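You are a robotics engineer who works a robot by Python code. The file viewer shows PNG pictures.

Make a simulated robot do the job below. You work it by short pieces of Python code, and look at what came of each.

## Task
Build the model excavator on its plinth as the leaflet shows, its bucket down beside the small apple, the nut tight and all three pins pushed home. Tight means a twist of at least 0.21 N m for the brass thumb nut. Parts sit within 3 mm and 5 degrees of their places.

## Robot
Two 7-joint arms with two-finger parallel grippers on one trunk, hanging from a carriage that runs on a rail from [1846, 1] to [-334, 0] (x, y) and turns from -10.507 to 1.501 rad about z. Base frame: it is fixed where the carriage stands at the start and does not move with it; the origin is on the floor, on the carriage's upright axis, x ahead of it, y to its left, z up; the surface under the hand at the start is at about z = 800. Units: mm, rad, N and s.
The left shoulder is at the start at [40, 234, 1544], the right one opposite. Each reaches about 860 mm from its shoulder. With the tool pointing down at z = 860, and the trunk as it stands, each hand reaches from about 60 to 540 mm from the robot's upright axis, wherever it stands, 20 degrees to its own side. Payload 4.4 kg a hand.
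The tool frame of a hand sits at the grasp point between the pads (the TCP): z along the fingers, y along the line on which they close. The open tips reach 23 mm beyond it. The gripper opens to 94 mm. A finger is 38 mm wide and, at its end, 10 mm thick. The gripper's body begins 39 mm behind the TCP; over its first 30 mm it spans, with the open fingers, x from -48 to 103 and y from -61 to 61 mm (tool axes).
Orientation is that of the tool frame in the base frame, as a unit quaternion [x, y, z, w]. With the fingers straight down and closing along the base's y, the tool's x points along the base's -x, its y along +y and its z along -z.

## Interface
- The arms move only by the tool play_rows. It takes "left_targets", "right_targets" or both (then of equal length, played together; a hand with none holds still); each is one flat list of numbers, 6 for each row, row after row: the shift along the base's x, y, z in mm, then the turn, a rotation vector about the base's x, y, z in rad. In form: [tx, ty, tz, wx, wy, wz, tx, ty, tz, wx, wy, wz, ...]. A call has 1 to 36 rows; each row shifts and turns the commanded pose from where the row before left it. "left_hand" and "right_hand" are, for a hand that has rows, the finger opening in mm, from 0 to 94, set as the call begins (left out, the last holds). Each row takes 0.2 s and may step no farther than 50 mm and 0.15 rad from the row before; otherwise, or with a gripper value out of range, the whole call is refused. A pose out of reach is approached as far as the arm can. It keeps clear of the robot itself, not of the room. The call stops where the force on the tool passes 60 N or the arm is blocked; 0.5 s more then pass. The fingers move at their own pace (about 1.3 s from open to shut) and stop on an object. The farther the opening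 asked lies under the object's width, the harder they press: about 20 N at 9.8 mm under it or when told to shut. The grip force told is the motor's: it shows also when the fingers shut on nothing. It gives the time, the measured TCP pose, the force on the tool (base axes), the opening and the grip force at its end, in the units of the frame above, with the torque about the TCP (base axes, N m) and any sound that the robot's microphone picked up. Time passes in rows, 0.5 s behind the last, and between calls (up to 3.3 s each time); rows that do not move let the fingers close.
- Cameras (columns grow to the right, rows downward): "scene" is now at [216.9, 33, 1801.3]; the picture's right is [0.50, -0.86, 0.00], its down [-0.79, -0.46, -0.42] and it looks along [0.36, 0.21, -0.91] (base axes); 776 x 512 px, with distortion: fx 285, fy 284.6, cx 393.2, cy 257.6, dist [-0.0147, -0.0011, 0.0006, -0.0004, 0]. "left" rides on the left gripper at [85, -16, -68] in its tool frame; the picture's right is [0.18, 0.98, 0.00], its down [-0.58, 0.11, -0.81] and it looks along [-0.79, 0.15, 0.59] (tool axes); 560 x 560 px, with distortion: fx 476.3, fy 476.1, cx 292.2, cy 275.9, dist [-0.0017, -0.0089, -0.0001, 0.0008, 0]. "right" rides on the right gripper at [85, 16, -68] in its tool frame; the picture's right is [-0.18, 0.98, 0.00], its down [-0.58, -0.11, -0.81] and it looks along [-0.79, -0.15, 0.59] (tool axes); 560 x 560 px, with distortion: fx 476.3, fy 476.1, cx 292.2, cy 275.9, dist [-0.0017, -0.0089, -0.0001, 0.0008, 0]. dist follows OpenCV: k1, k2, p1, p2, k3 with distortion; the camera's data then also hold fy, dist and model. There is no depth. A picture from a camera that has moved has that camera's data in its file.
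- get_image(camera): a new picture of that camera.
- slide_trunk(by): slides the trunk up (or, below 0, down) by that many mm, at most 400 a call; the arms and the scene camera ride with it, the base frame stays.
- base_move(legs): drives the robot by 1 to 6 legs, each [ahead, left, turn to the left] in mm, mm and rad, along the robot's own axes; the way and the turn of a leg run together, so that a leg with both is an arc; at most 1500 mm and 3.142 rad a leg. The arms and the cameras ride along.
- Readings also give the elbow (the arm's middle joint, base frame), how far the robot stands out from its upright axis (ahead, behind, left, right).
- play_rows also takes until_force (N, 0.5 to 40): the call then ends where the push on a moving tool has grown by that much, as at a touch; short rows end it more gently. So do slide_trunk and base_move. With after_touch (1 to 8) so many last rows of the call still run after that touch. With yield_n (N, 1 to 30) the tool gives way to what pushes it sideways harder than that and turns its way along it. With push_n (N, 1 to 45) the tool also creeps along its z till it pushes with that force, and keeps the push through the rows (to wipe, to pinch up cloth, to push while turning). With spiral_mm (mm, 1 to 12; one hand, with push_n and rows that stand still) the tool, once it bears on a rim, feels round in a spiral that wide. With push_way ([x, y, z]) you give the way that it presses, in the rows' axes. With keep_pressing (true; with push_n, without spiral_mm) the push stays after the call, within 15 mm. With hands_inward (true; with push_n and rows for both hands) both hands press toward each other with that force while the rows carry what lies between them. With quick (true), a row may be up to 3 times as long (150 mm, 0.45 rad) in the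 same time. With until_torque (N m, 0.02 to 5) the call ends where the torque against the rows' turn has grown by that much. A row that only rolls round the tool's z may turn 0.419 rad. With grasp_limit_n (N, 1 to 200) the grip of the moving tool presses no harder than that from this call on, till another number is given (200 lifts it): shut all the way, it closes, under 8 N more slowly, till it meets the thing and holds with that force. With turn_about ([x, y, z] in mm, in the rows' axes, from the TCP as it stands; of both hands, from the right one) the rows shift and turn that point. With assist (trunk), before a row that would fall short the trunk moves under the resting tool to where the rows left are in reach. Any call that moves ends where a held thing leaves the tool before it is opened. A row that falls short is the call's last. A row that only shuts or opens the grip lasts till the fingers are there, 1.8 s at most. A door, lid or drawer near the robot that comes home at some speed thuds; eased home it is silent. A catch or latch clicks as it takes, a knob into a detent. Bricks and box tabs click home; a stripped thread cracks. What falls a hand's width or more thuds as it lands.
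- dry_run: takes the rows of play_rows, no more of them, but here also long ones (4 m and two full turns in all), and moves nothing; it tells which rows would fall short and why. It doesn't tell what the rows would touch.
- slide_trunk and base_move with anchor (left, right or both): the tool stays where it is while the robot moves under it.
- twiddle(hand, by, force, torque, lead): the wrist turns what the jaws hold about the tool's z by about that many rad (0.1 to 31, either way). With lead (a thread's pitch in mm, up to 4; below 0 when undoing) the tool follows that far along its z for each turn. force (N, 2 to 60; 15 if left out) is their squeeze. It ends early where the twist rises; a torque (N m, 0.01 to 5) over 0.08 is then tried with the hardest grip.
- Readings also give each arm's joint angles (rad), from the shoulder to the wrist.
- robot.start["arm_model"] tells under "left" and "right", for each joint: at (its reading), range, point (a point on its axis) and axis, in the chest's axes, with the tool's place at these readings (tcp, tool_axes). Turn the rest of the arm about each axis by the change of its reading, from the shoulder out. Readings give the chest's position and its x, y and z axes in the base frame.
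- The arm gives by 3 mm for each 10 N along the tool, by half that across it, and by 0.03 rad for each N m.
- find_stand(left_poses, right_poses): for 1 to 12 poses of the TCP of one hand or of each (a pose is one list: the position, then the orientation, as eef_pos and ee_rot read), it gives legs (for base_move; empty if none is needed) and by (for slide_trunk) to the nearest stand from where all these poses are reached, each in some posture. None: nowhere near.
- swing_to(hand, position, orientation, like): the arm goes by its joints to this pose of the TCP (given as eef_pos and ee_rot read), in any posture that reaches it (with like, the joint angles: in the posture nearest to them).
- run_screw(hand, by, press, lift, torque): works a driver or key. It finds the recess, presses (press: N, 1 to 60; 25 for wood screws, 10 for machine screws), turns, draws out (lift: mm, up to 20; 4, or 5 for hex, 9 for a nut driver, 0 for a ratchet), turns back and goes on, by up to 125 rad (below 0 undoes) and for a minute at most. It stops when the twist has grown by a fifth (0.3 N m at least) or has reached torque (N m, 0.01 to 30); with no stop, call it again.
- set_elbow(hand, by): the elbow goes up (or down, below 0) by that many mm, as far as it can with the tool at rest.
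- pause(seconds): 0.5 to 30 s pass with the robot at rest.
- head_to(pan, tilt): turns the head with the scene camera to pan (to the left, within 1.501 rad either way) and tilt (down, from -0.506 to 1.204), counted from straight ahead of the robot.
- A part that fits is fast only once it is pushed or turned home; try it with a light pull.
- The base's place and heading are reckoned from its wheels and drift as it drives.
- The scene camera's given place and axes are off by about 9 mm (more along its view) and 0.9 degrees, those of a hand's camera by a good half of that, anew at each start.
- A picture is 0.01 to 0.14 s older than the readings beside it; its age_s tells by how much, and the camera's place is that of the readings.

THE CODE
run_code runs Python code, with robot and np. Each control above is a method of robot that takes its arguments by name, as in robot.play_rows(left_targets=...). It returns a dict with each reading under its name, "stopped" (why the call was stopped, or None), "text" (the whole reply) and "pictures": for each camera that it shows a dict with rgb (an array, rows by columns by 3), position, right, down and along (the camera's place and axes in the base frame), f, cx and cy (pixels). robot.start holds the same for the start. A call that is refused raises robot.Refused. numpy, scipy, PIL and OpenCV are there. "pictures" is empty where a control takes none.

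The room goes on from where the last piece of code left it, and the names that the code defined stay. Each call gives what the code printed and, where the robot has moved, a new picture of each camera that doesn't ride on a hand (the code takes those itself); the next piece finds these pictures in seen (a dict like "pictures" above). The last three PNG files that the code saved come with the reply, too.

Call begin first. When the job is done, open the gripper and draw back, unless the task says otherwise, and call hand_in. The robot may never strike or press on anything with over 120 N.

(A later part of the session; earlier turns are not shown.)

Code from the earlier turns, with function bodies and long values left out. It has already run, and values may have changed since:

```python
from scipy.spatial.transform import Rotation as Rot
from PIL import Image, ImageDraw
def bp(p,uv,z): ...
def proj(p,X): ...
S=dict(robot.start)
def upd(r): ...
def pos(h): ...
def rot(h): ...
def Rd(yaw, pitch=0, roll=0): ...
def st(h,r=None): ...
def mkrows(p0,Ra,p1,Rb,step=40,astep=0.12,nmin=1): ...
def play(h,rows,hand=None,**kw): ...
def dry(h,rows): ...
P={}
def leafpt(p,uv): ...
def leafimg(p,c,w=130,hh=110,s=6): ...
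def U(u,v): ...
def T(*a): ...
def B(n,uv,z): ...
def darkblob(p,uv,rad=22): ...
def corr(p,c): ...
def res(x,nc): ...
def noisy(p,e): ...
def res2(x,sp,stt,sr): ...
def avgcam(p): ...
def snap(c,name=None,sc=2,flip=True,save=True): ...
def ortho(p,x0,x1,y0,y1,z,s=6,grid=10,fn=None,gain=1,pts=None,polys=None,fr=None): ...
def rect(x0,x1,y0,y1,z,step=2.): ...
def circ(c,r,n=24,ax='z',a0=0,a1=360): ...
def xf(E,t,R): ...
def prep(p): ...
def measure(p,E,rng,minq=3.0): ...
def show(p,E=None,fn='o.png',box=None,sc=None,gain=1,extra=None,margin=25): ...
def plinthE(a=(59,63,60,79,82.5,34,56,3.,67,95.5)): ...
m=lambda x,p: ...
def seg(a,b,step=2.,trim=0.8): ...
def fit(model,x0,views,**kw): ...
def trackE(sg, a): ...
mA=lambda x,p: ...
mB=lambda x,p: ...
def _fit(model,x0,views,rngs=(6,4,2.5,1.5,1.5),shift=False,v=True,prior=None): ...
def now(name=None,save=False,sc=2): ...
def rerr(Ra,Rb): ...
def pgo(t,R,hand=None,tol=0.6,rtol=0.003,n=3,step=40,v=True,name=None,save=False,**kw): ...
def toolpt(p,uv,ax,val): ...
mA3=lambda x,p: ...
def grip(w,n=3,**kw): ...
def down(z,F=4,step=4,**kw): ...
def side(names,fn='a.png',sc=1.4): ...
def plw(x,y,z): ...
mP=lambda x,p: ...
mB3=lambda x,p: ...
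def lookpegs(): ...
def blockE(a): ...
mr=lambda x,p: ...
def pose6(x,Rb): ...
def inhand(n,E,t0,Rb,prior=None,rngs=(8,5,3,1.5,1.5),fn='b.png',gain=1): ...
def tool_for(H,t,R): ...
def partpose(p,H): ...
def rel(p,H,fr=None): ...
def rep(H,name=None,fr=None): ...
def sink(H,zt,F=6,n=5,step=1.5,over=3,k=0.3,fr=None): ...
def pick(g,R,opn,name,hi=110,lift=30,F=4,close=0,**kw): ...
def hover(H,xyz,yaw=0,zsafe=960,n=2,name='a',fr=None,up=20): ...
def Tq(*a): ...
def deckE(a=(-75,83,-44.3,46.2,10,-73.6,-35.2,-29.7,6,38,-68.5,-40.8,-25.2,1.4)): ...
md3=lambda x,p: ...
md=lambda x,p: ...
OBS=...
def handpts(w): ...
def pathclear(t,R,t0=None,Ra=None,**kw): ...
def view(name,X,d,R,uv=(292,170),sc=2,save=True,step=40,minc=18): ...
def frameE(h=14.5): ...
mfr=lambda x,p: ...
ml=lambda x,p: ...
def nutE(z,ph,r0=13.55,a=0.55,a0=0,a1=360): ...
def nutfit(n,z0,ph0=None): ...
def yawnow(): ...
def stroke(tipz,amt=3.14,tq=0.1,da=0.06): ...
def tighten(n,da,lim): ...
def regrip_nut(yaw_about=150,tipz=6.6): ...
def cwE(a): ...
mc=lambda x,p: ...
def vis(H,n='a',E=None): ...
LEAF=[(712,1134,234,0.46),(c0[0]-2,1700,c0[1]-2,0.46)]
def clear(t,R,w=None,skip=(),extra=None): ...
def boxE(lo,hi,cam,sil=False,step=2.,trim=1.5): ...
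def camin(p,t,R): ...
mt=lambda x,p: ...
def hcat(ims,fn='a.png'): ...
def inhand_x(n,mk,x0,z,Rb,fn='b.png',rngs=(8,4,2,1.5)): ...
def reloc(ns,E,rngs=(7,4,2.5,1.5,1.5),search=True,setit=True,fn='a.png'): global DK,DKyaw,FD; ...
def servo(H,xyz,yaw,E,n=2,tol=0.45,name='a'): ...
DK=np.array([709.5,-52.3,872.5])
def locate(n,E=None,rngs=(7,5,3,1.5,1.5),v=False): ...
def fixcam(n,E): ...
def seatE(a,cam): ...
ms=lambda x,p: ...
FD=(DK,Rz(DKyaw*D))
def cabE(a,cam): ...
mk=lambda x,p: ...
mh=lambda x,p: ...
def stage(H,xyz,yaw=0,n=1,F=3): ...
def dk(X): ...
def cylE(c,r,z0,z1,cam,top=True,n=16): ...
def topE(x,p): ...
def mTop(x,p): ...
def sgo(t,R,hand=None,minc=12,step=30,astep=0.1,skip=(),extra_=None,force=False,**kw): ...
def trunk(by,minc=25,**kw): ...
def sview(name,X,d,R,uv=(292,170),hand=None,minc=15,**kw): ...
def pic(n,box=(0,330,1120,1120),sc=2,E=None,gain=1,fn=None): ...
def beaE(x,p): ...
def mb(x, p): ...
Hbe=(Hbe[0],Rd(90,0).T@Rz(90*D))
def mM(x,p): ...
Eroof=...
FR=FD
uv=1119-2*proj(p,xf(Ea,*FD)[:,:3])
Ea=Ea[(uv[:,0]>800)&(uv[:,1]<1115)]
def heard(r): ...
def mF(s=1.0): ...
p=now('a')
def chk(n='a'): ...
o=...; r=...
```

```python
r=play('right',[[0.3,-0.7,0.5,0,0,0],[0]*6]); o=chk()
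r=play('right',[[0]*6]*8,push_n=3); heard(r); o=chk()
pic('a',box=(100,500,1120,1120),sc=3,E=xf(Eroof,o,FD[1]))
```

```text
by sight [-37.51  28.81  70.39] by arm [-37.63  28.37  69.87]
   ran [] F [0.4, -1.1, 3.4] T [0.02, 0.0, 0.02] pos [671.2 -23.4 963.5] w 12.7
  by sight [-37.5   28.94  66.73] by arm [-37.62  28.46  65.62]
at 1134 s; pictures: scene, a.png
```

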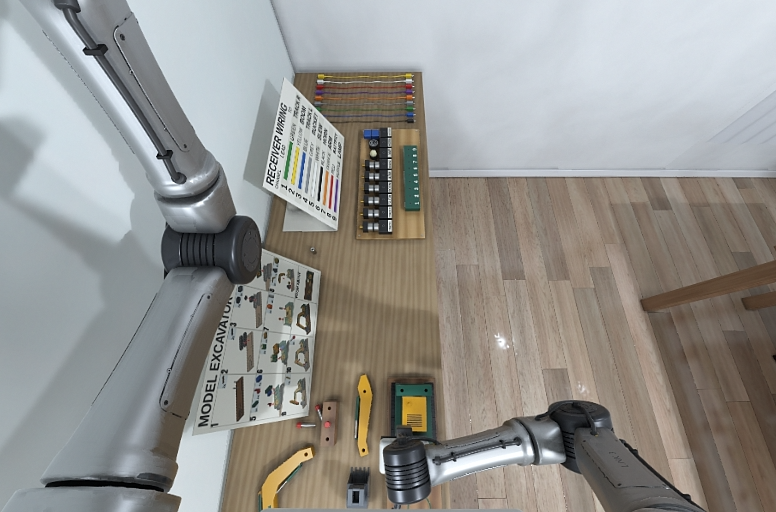

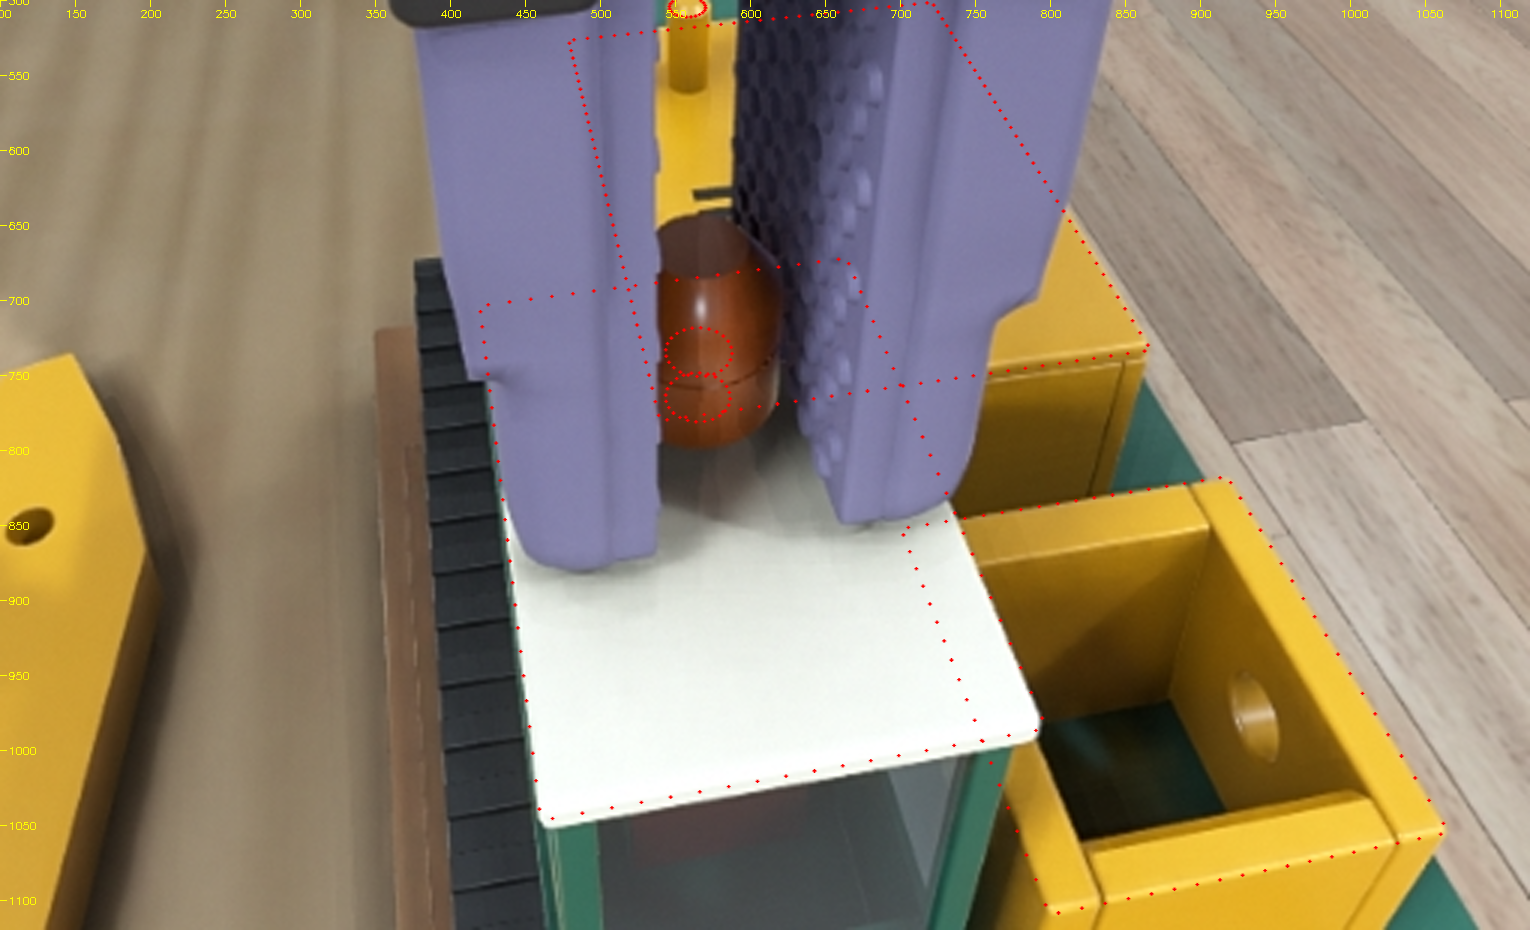

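```python
r=play('right',[[0]*6]*6,push_n=8); heard(r); o=chk()
if 'snap' not in r['text']:
    r=play('right',[[-0.4,0,0,0,0,0],[0]*6,[-0.3,0,0,0,0,0],[0]*6,[0,0.4,0,0,0,0],[0]*6,[0,-0.8,0,0,0,0],[0]*6,[0,0.4,0,0,0,0],[0]*6],push_n=6); heard(r); o=chk()
```

```text
ran [] F [-0.3, -0.6, 8.3] T [0.01, -0.01, 0.04] pos [671.2 -23.3 963.4] w 12.7
  by sight [-37.4   29.01  66.53] by arm [-37.61  28.64  65.53]
   ran [] F [0.9, -1.5, 8.0] T [-0.04, 0.02, -0.02] pos [670.9 -23.2 963.4] w 12.7
  by sight [-37.71  29.18  66.55] by arm [-37.85  28.9   64.57]
at 1138 s; pictures: scene
```

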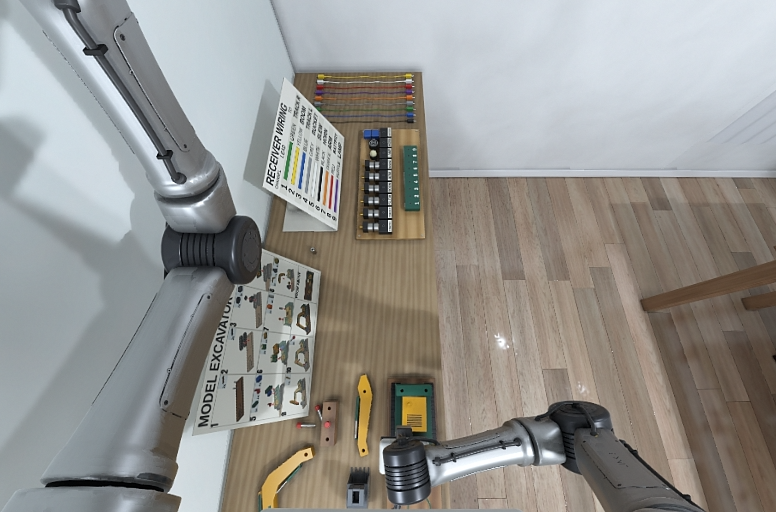

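```python
r=play('right',[[0,0,1.0,0,0,0]]*3+[[0]*6]*2); heard(r); o=chk()
if S['right_force'][2]>-1.2:
    r=play('right',[[0,0,1.0,0,0,0]]*7+[[0]*6]*2,until_force=3); heard(r); o=chk()
    pic('a',box=(100,500,1120,1120),sc=3,E=xf(Eroof,o,FD[1]))
```

```text
ran [] F [-0.2, 0.4, -0.3] T [0.02, 0.02, -0.01] pos [671.2 -23.9 965.6] w 12.7
  by sight [-37.78  28.71  67.57] by arm [-37.64  27.93  66.97]
   ran [] F [-0.1, 0.0, 0.2] T [-0.01, 0.04, -0.01] pos [671.4 -23.8 970.6] w 12.7
  by sight [-38.86  28.74  73.87] by arm [-39.02  28.42  72.82]
at 1142 s; pictures: scene, a.png
```

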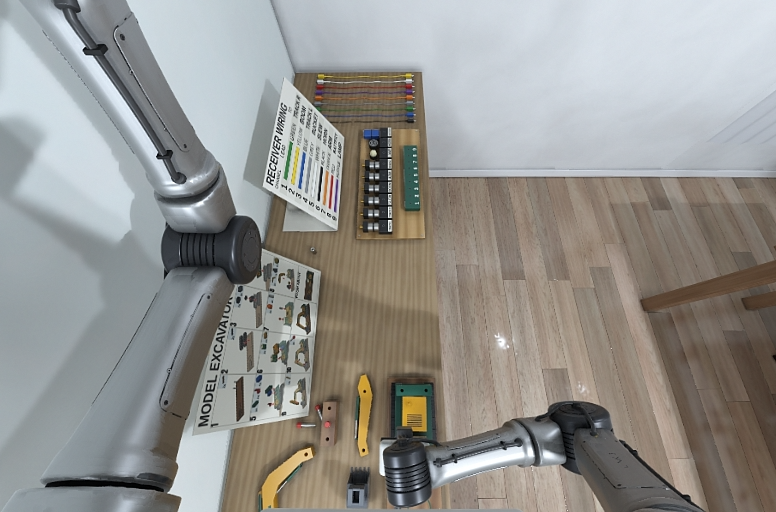

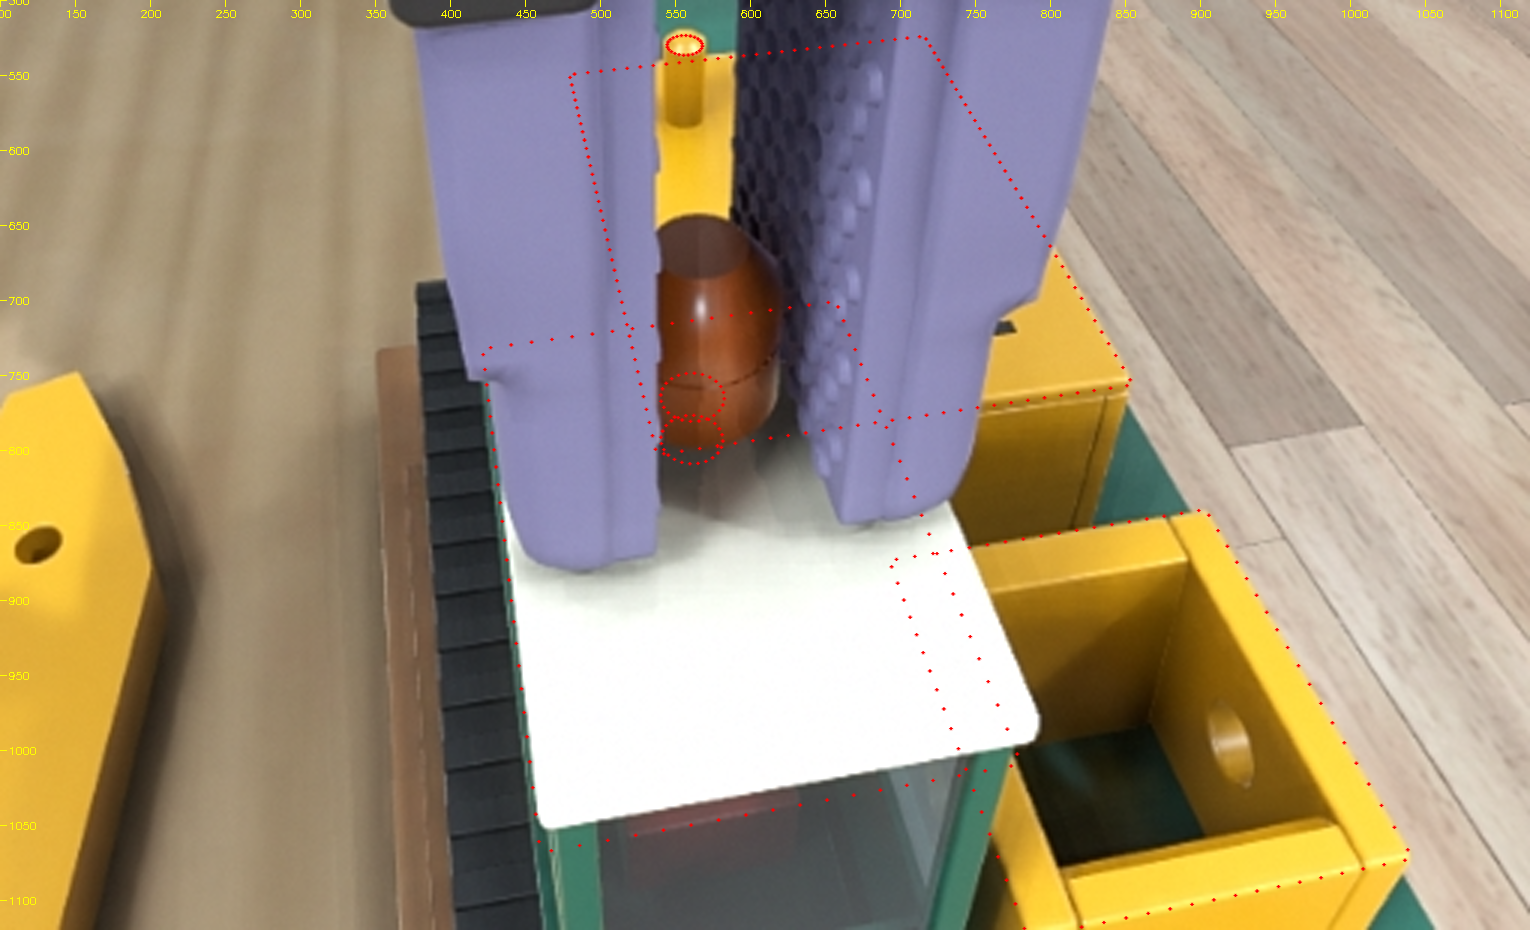

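```python
r=play('right',[[0.8,0.2,0,0,0,0],[0]*6]); o=chk()
r=play('right',[[0]*6]*10,push_n=2); heard(r); o=chk()
```

```text
by sight [-38.08  29.09  75.01] by arm [-37.24  28.07  73.5 ]
   ran [] F [-0.1, 0.0, 1.0] T [-0.04, -0.02, 0.02] pos [672.  -23.5 964.2] w 12.7
  by sight [-37.67  28.86  67.33] by arm [-37.17  28.09  65.97]
at 1146 s; pictures: scene
```

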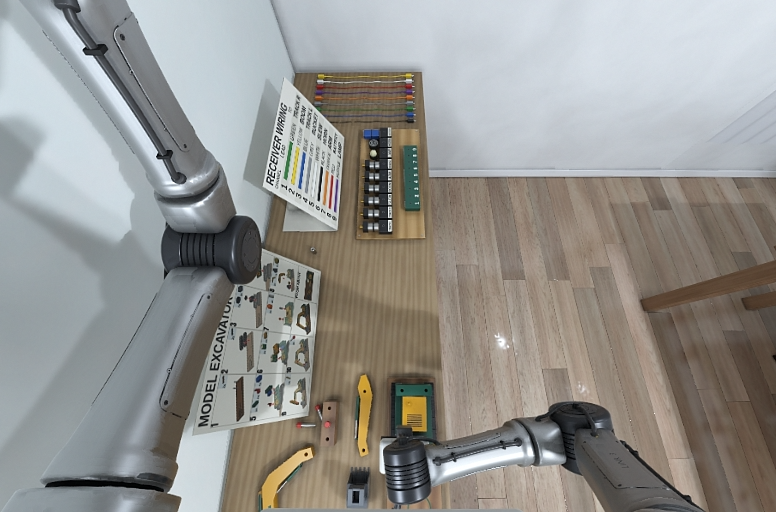

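```python
r=play('right',[[0]*6]*8,push_n=5); heard(r); o=chk()
print(r['text'])
```

```text
ran [] F [0.6, -0.6, 4.9] T [-0.02, 0.01, -0.02] pos [670.8 -22.8 963.9] w 12.7
  by sight [-37.48  28.85  66.68] by arm [-37.67  28.54  65.57]
time: 1147.8
left_eef_pos: [1195.2, 221.0, 1751.2]
left_ee_rot: [0.001, 0.342, 0.001, 0.94]
left_force: [-0.4, 0.4, 0.7]
left_mean force: [-0.03, 0.12, -0.05]
left_torque: [0.02, 0.02, 0.0]
left_grip_width: 94.2
left_gripper_force: 0.0
left_joint angles: [1.14, 0.056, -0.077, 1.787, -0.136, -0.485, 0.183]
left_elbow: [989.1, 249.9, 1314.3]
right_eef_pos: [670.8, -22.8, 963.9]
right_ee_rot: [0.005, 1.0, 0.0, -0.002]
right_force: [0.6, -0.6, 4.9]
right_mean force: [-0.01, -0.73, 5.03]
right_torque: [-0.02, 0.01, -0.02]
right_grip_width: 12.7
right_gripper_force: 19.7
right_joint angles: [0.23, 0.384, -1.686, 2.168, 0.192, -1.756, 1.716]
right_elbow: [710.0, -347.5, 1097.8]
right joints allow a turn about the tool's z of: [2.443, -5.76]
trunk travel left (down, up): [-583.0, 187.0]
robot x, y, heading: [595.6, -1.8, -0.009]
stands out: [637.0, 94.0, 305.0, 410.0]
chest position: [594.5, -0.4, 1444.7]
chest axes: [[0.9999, -0.0101, 0.0], [0.0101, 0.9999, -0.0001], [0.0, 0.0001, 1.0]]
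head pan, tilt: [-0.002, 1.201]
at 1148 s; pictures: scene
```

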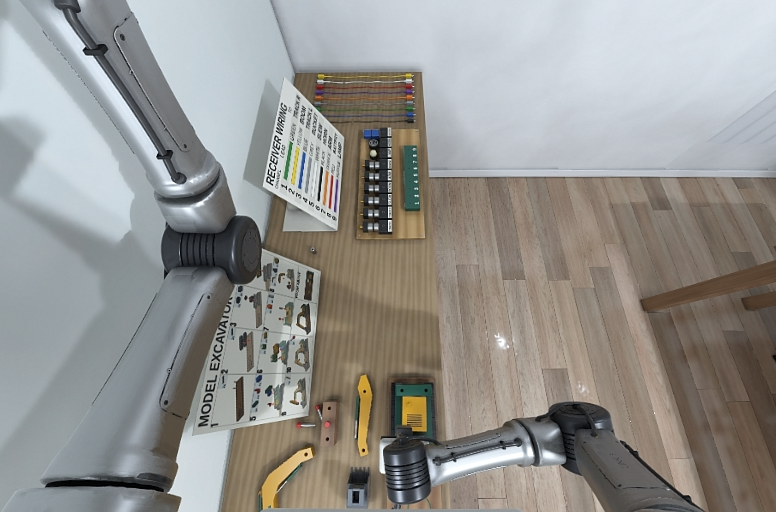

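```python
r=play('right',[[0,0,0.8,0,0,0]]); heard(r)
r=play('right',[[0]*6]*5,hand=20); heard(r); o=chk()
r=play('right',[[-1.5,0,0,0,0,0]]*4); heard(r)
r=play('right',[[0]*6]*10,push_n=4); heard(r); o=chk()
pic('a',box=(100,500,1120,1120),sc=3,E=xf(Eroof,o,FD[1]))
```

```text
ran [] F [0.4, -0.8, -0.1] T [0.0, 0.01, -0.02] pos [670.8 -22.7 964.1] w 12.7
   ran [] F [0.0, 0.2, 0.3] T [-0.01, -0.01, 0.01] pos [670.8 -22.8 964. ] w 20.0
  by sight [-37.52  28.88  66.85] by arm [-37.62  28.54  65.67]
   ran [] F [-0.2, 0.5, 0.9] T [0.01, -0.01, -0.03] pos [665.4 -23.6 962.6] w 20.0
   ran ['heard: snap'] F [-2.4, -0.3, 3.0] T [-0.02, -0.04, 0.01] pos [664.8 -22.5 960.5] w 20.0
  by sight [-44.32  28.45  63.44] by arm [-44.76  28.74  63.11]
at 1154 s; pictures: scene, a.png
```

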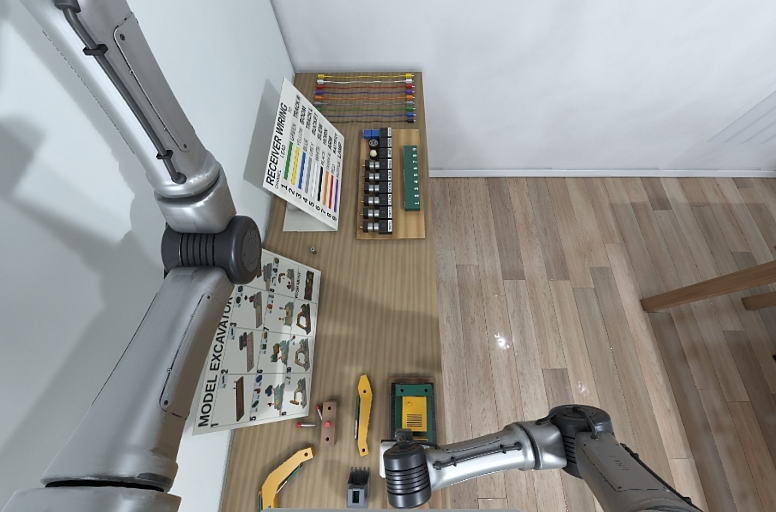

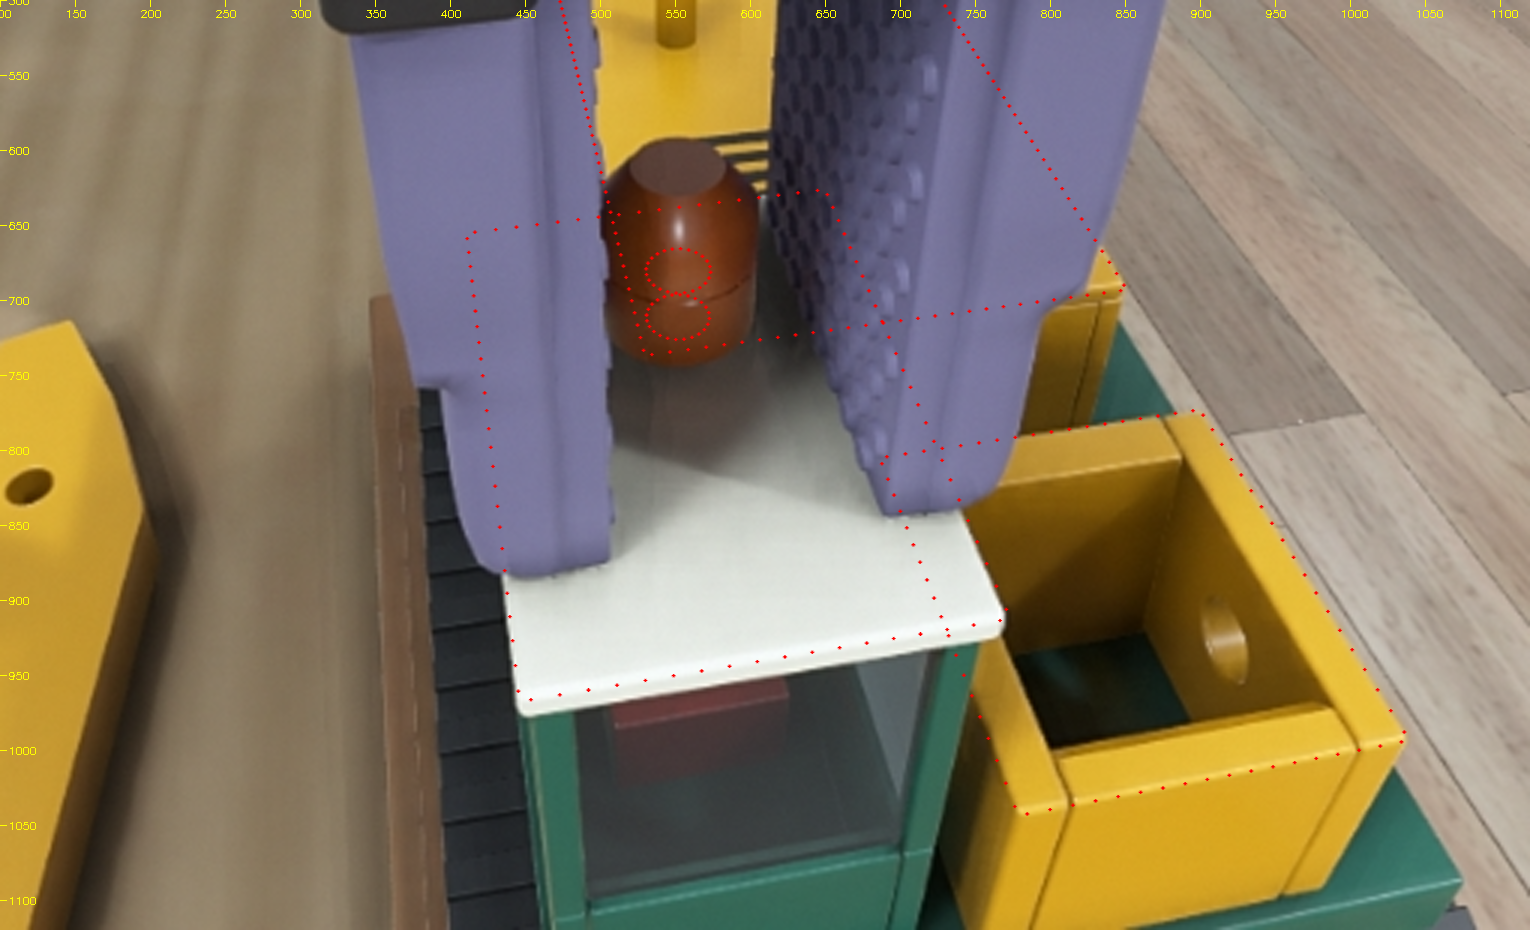

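```python
r=play('right',[[0,0,1,0,0,0]]*3+[[0,0,5,0,0,0]]*6); heard(r)
OBS['beam']=(662,680,-31,-15,957)
sgo([700,-10,1020],Rd(0,0))
sview('m5',FD[0]+[-20,15,50],210,Rd(0,-5),hand=60)
pic('m5',E=xf(Eroof,*FD),box=(100,430,1120,1120),sc=3)
print(robot.find_stand(right_poses=[[1200.5,261,840]+list(Rot.from_matrix(Rd(90,0)).as_quat()),[1200.5,230,930]+list(Rot.from_matrix(Rd(90,0)).as_quat())]))
```

```text
ran [] F [-0.2, 0.8, -0.4] T [0.02, -0.01, -0.01] pos [665.8 -24.5 992. ] w 20.0
m5 [ 645.   -26.2 1015.5] (39.1, 'beam')
{'stopped': None, 'text': 'legs: [[139.7, 1.0, 0.0], [0.0, 0.0, 0.524]]\nby: -300.0', 'legs': [[139.7, 1.0, 0.0], [0.0, 0.0, 0.524]], 'by': -300.0, 'pictures': {}}
at 1159 s; pictures: scene, m5.png
```

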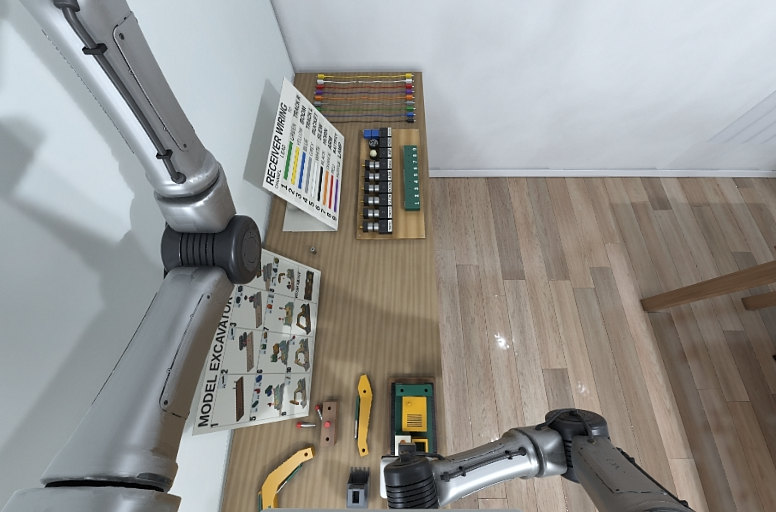

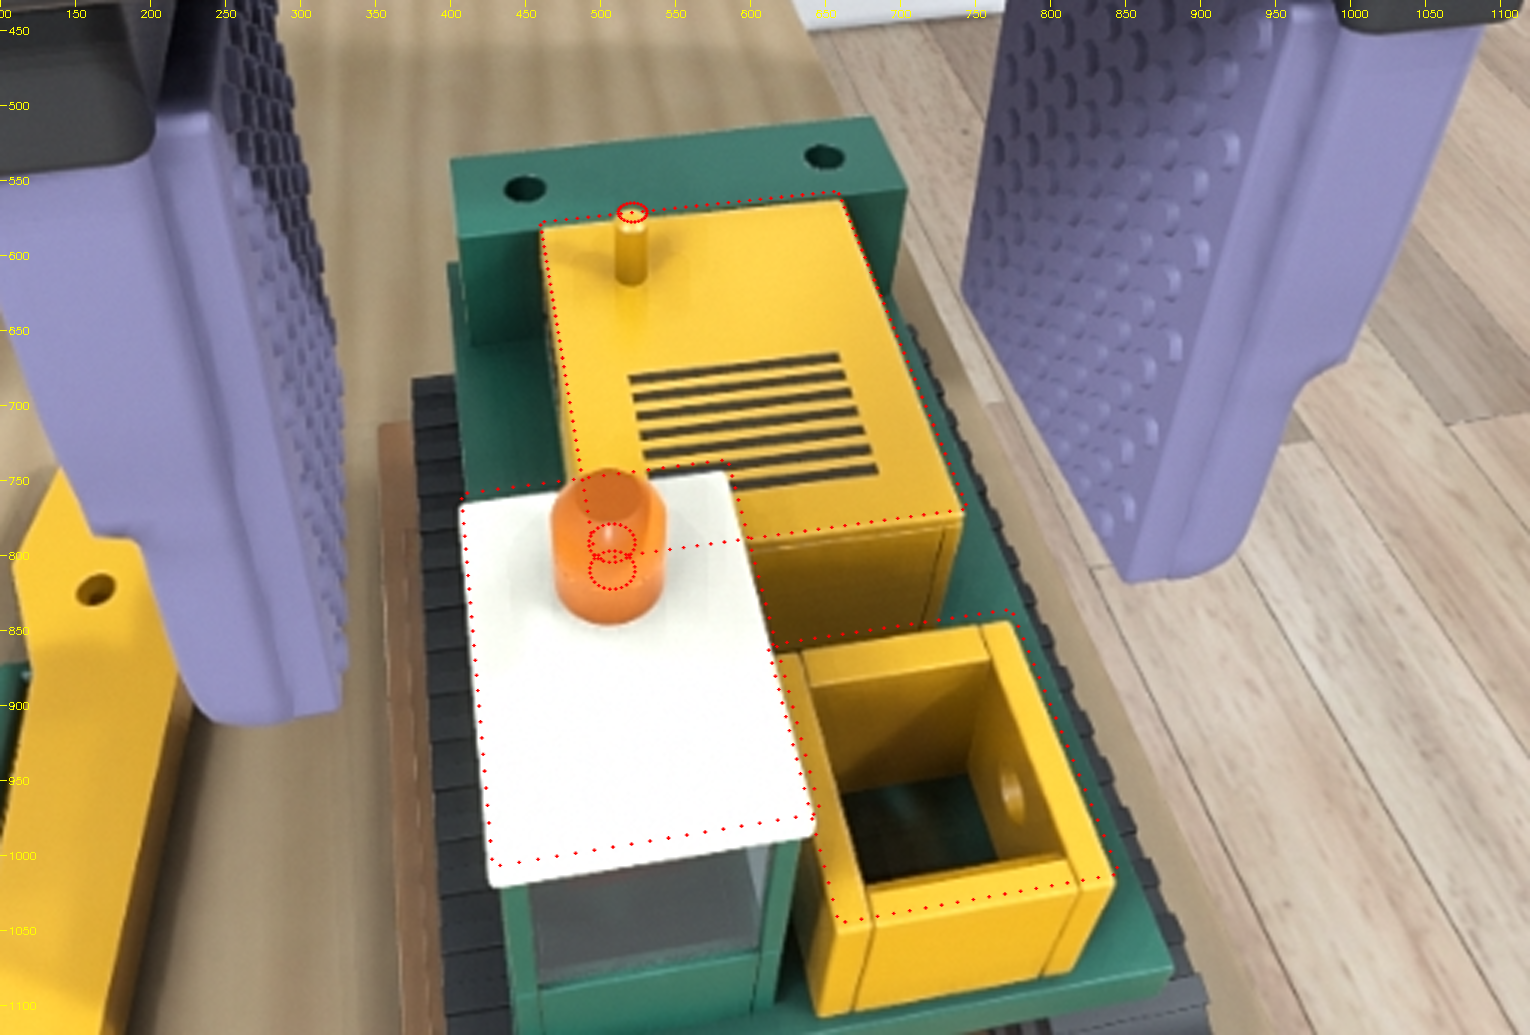

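```python
sc_=seen['scene']
print(sc_['position'])
print(bp(sc_,np.array([600,177.]),0), bp(sc_,np.array([450,177.]),0), bp(sc_,np.array([360,72.]),800), bp(sc_,np.array([312,250.]),815))
sgo([800,30,1020],Rd(80,0),hand=40)
```

```text
[ 815.3   -1.6 1698.4]
[ 2085.908 -1518.911     0.   ] [2091.645 -424.883    0.   ] [2076.076  135.701  800.   ] [1188.035  267.205  815.   ]
at 1163 s; pictures: scene
```

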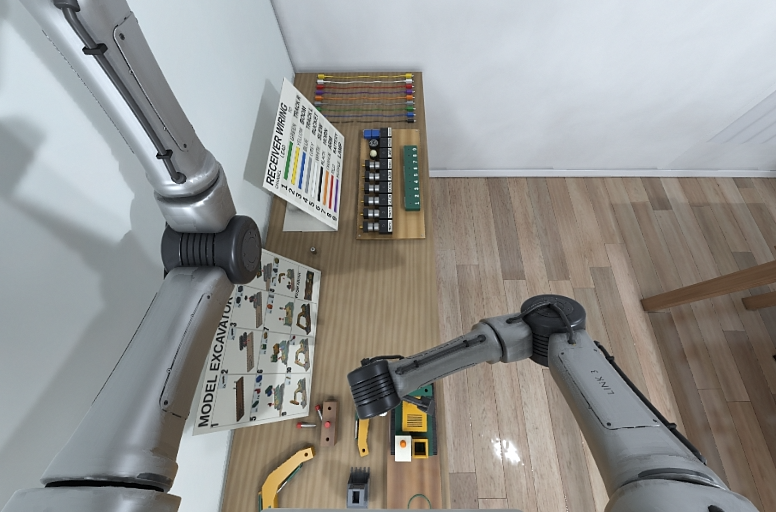

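```python
r=upd(robot.base_move(legs=[[350,0,0]])); st('right',r)
EX=np.array([1200.5,261,800.6])
for pitch in (0,15,25,35,45):
    row=[]
    for yaw in (70,80,90,100,110):
        R=Rd(yaw,pitch); g=EX+[0,0,20]-R@np.array([0,0,12.])
        row.append((yaw,clear(g,R,26,skip=('exh','table')),round(clear(g,R,26,skip=[k for k in OBS if k!='table']+['leaf'])[0],1)))
    print(pitch,row)
```

```text
right t 1165.1 pos [1149.5   26.8 1022.2] yaw 80.0 z [-0.    -0.006 -1.   ] F [0.7, 0.2, 0.7] T [0.02, 0.0, -0.02] w 39.9 gf 0.0 stop None
    j [0.784, 0.209, -1.782, 2.093, 0.728, -1.667, 0.517] elb [1236.9, -283.5, 1177.8] out [637.0, 94.0, 305.0, 354.0] base [949.4, 0.4, -0.009] chest z 1444.8
0 [(70, (6.2, 'leaf1'), 9.0), (80, (9.9, 'leaf1'), 9.0), (90, (5.5, 'leaf1'), 9.0), (100, (0.0, 'leaf1'), 9.0), (110, (0.0, 'leaf1'), 9.0)]
15 [(70, (10.1, 'leaf1'), 4.4), (80, (7.5, 'leaf1'), 4.4), (90, (5.5, 'leaf1'), 4.4), (100, (0.7, 'leaf1'), 4.4), (110, (0.6, 'leaf2'), 4.4)]
25 [(70, (8.0, 'leaf1'), 2.0), (80, (6.5, 'leaf1'), 2.0), (90, (5.5, 'leaf1'), 2.0), (100, (5.6, 'leaf1'), 2.0), (110, (0.0, 'leaf2'), 2.0)]
35 [(70, (4.8, 'leaf1'), 0.0), (80, (8.2, 'leaf1'), 0.0), (90, (9.0, 'leaf1'), 0.0), (100, (10.4, 'leaf2'), 0.0), (110, (0.0, 'leaf2'), 0.0)]
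45 [(70, (7.2, 'leaf1'), 0.0), (80, (10.7, 'leaf1'), 0.0), (90, (10.9, 'recv'), 0.0), (100, (8.5, 'leaf2'), 0.0), (110, (0.0, 'leaf2'), 0.0)]
at 1165 s; pictures: scene
```

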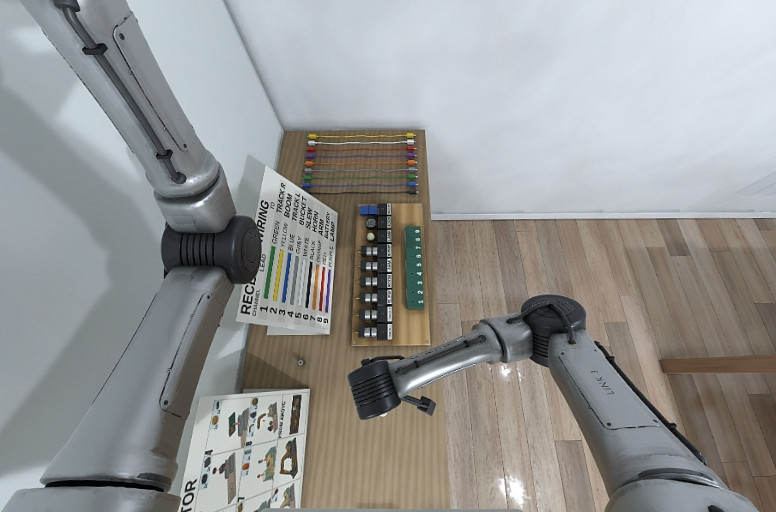

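```python
sgo([1200,90,1030],Rd(85,0))
trunk(-110)
Xc=EX+[0,0,15]
sview('ex1',Xc,230,Rd(85,15),hand=60); pic('ex1',box=(0,300,1120,1120))
sview('ex2',Xc,215,Rd(65,5),minc=10); pic('ex2',box=(0,300,1120,1120))
```

```text
right t 1168.1 pos [1202.2   90.5  921.4] yaw 85.1 z [-0.001  0.001 -1.   ] F [-0.1, 0.4, 0.3] T [-0.02, -0.04, 0.02] w 39.9 gf 0.0 stop None
    j [0.853, 0.063, -1.712, 1.874, 0.838, -1.621, 0.346] elb [1264.5, -233.8, 1086.5] out [637.0, 94.0, 306.0, 301.0] base [949.9, 0.4, -0.009] chest z 1334.9
ex1 [1180.1  171.9  899.4] (66.9, 'leaf2')
ex2 [1164.4  208.6  904.6] (28.1, 'leaf1')
at 1171 s; pictures: scene, ex1.png, ex2.png
```

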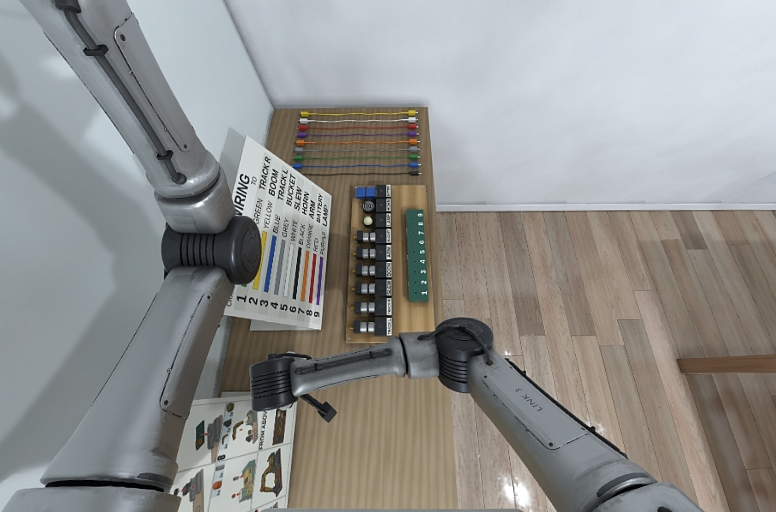

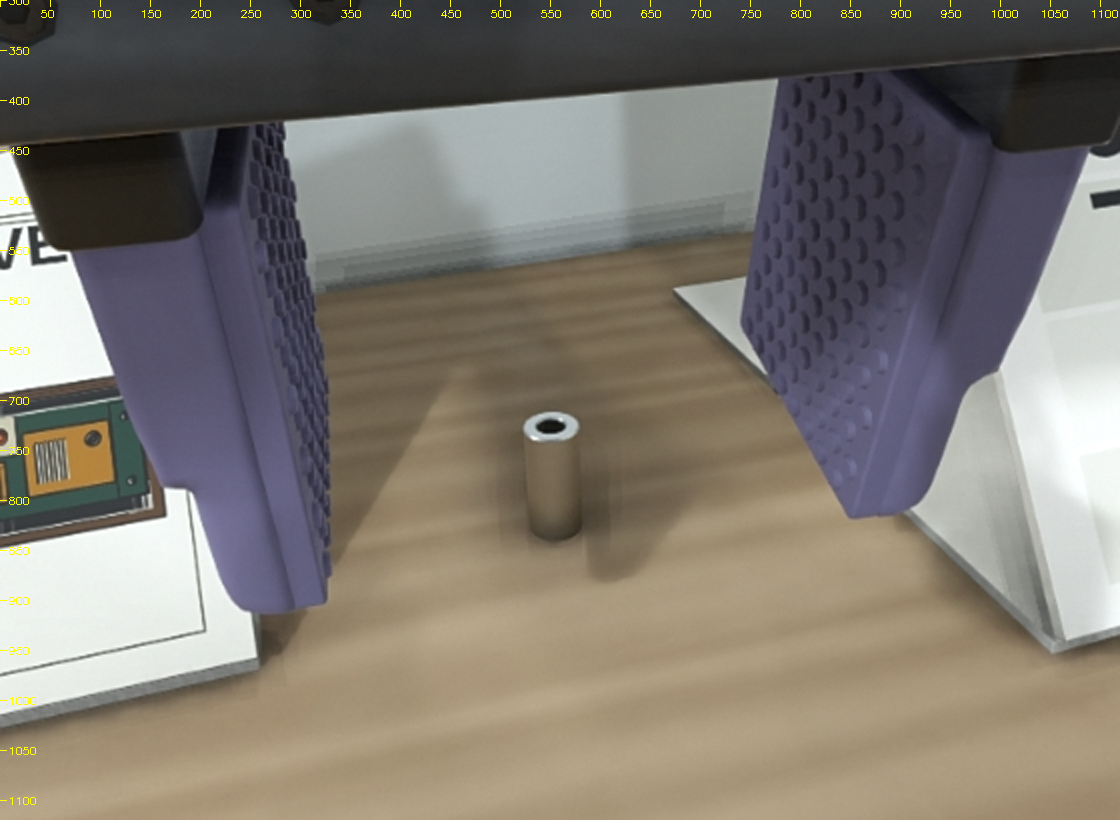

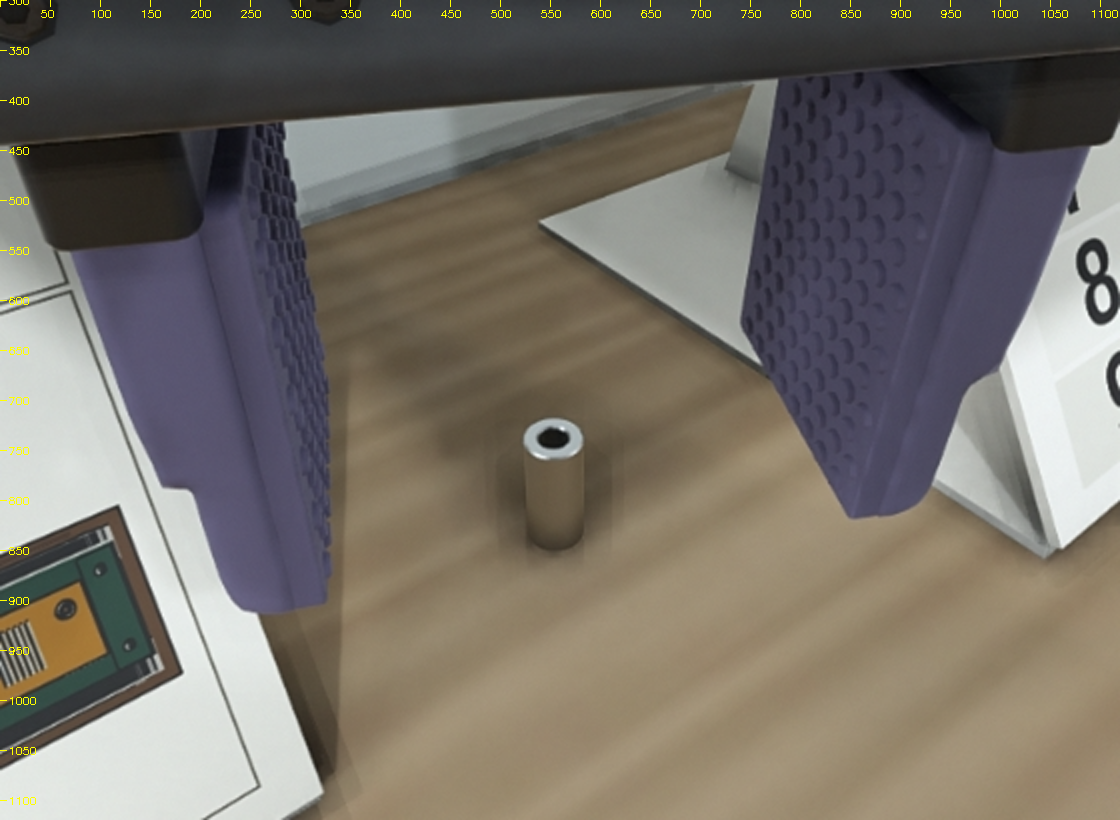

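```python
print(T('ex1',(551,726),'ex2',(553,738)),T('ex1',(259,959),'ex2',(323,1093)),T('ex1',(1054,951),'ex2',(1046,857)))
def exE(x,p):
    c=x[:2]; r=x[2]; zt=x[3]
    d=p['position'][:2]-c; a=np.degrees(np.arctan2(d[1],d[0]))
    return np.vstack([circ((c[0],c[1],zt),r,28),circ((c[0],c[1],zt),x[5],16),circ((c[0],c[1],x[4]),r-0.1,10,a0=a-60,a1=a+60),cylE(c,r,803,826,p['position'])[::3]])
X0=T('ex1',(551,726),'ex2',(553,738))
x=fit(exE,[X0[0],X0[1],6.3,X0[2],800.6,3.2],['ex1','ex2'],rngs=(4,3,1.5,1.5),prior=[.01,.01,.01,.01,2,.01])
a=show('ex1',exE(x,P['ex1']),None,sc=7,margin=25); b=show('ex2',exE(x,P['ex2']),None,sc=7,margin=25)
h=min(a.shape[0],b.shape[0]); Image.fromarray(np.hstack([a[:h],b[:h]])).save('a.png')
xe=x
```

```text
[1200.8    263.094  827.786] [0.3, 0.3]
[1130.362  235.189  803.988] [0.5, 0.6]
[1282.383  191.186  800.432] [0.4, 0.3]
[1200.8    263.094  827.786] [1130.362  235.189  803.988] [1282.383  191.186  800.432]
[1200.8    263.094  827.786] [0.3, 0.3]
fit [1200.573  262.738    6.551  828.022  800.351    3.225] n 150 inl 0.91 med 0.21
at 1171 s; pictures: a.png
```

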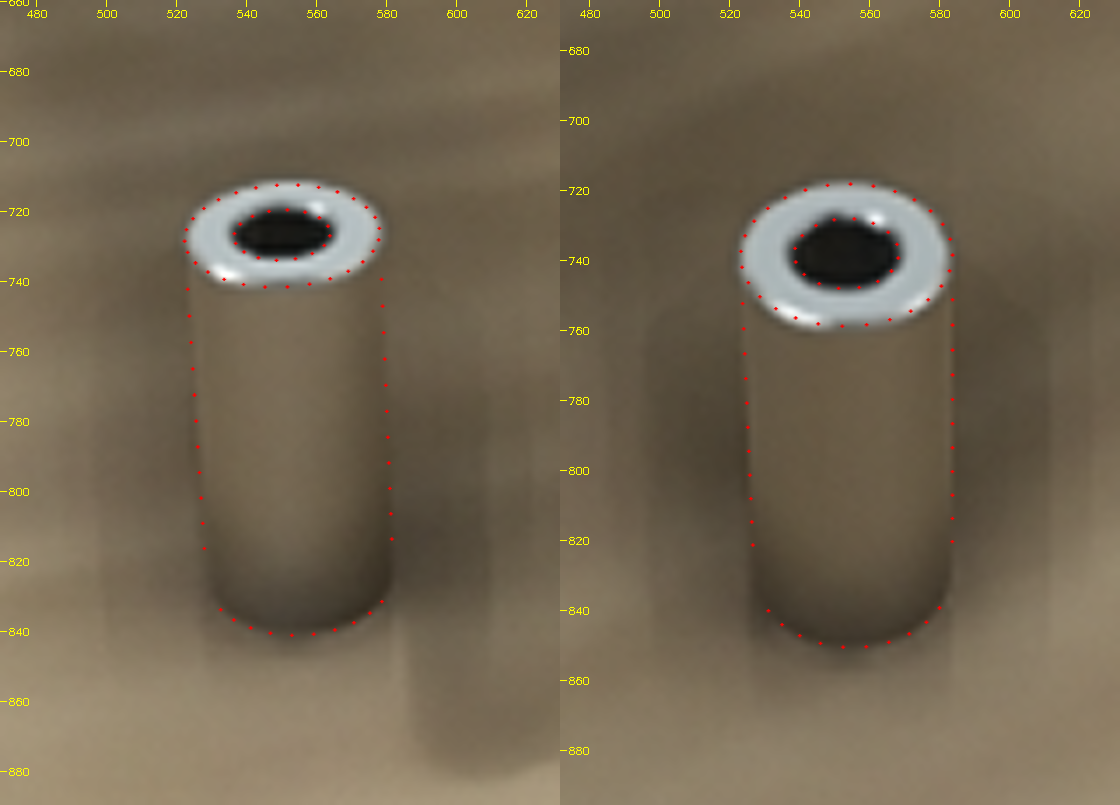

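```python
LEAF[0]=(712,1132.5,234,0.46)
R=Rd(80,0); g=np.array([1200.6,262.7,831.5])
cs=[clear(g+[0,0,dz],R,26,skip=('exh','table')) for dz in (0,20,40,60)]; print(cs)
txt=dry('right',mkrows(pos('right'),rot('right'),g+[0,0,60],R,45,0.14)+mkrows(g+[0,0,60],R,g,R,45)); print(txt)
if min(c[0] for c in cs)>8 and 'every row' in txt:
    sgo([1195,215,895],R,hand=26,minc=10,skip=('exh',))
    sgo(g+[0,0,60],R,minc=8,skip=('exh',),step=10,until_force=4)
    p=pick(g,R,26,'exh',hi=60,lift=35)
    pic('exh',box=(300,500,900,1000),sc=4)
```

```text
[(11.5, 'leaf1'), (11.5, 'leaf1'), (11.5, 'leaf1'), (13.1, 'leaf1')]
right hand would fall short: row 2, 4 (row 2: the arm would meet the robot's body; short by 22.0 mm and 0.087 rad; no clear posture reaches the last pose from here; it does with the tool turned by [0.209, 0.157, 0.0] rad about the base axes; with assist the robot looks for a place from which the rows are in reach)
at 1171 s; pictures: scene
```

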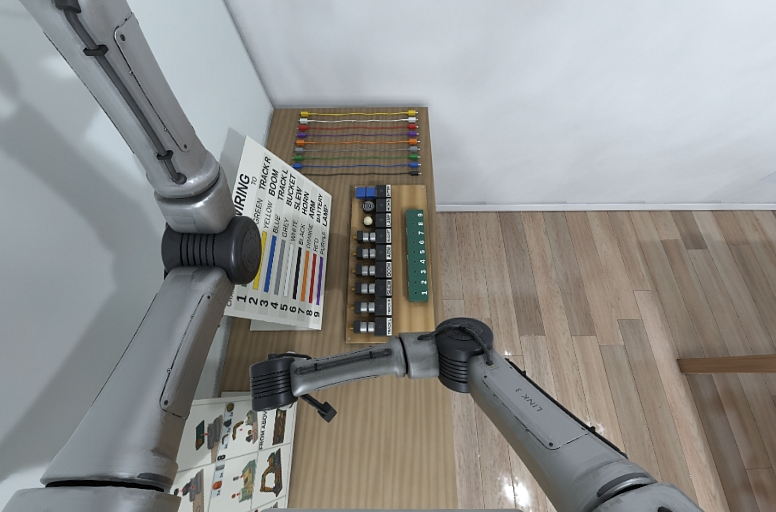

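```python
for pitch in (12,16,20,25):
    for yaw in (65,75,85):
        R=Rd(yaw,pitch); g=np.array([1200.6,262.7,821])-R@np.array([0,0,11.])
        up=np.array([0,0,40.])
        cs=min((clear(g+up*s,R,26,skip=('exh','table')) for s in (0,.5,1)),key=lambda a:a[0]); ct=clear(g,R,26,skip=[k for k in OBS if k!='table']+['leaf'])[0]
        txt=dry('right',mkrows(pos('right'),rot('right'),g+up,R,45,0.14)+mkrows(g+up,R,g,R,45))
        print(pitch,yaw,cs,ct,txt[:110])
```

```text
12 65 (4.6, 'leaf1') 4.7 every row is in reach
12 75 (10.8, 'leaf1') 4.7 every row is in reach
12 85 (8.1, 'leaf1') 4.7 every row is in reach
16 65 (6.0, 'leaf1') 3.6 every row is in reach
16 75 (10.6, 'leaf1') 3.6 every row is in reach
16 85 (7.8, 'leaf1') 3.6 every row is in reach
20 65 (7.3, 'leaf1') 2.6 every row is in reach
20 75 (9.6, 'leaf1') 2.6 every row is in reach
20 85 (7.6, 'leaf1') 2.6 every row is in reach
25 65 (8.5, 'leaf1') 1.5 every row is in reach
25 75 (8.4, 'leaf1') 1.5 every row is in reach
25 85 (8.9, 'leaf1') 1.5 every row is in reach
at 1171 s; pictures: scene
```

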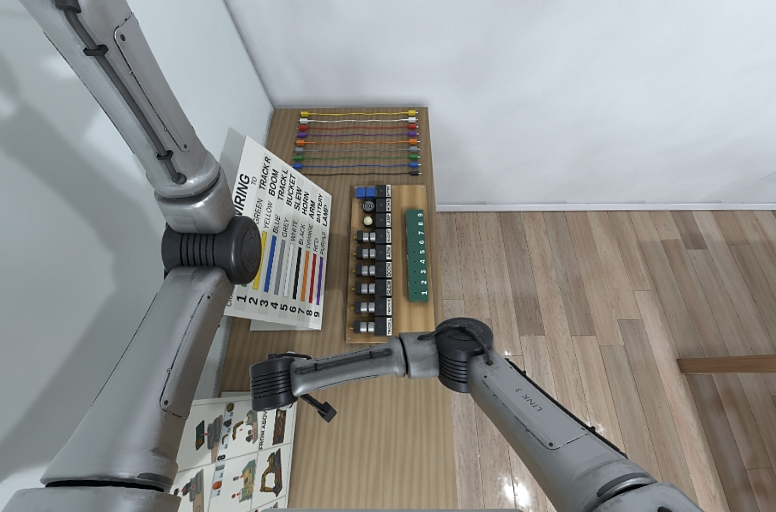

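```python
R=Rd(77,14); g=np.array([1200.6,262.7,822])-R@np.array([0,0,11.]); Rex=R
sgo([1192,215,895],R,hand=26,minc=10,skip=('exh',))
sgo(g+[0,0,50],R,minc=8,skip=('exh',),step=10,until_force=4)
p=pick(g,R,26,'exh',hi=50,lift=30)
pic('exh',box=(300,500,900,1000),sc=4)
```

```text
err [ 0.48 -1.95 -0.59] [0.6 1.9 2.2] mrad
  err [ 0.72  0.58 -0.6 ] [ 1.  -7.2  0.7] mrad
  err [-0.26 -2.56  0.71] [ 1.1  0.8 -6.9] mrad
  err [0.71 1.59 0.76] [-5.6  0.1  1.5] mrad
right t 1185.9 pos [1198.7  258.8  831.5] yaw 76.9 z [ 0.056  0.242 -0.969] F [0.3, 0.4, 0.6] T [0.03, -0.01, 0.03] w 12.2 gf 19.8 stop None
    j [0.679, -0.293, -1.754, 1.237, 0.642, -1.189, 0.346] elb [1199.4, -102.9, 1061.4] out [637.0, 94.0, 306.0, 306.0] base [949.9, 0.4, -0.009] chest z 1334.4
   >> right joints allow a turn about the tool's z of: [0.0, -3.491]
at grip [-0.766 -1.541 -0.757]
F [0.4, 0.4, 0.3] [-0.01, -0.04, 0.01] w 12.2
at 1188 s; pictures: scene, exh.png
```

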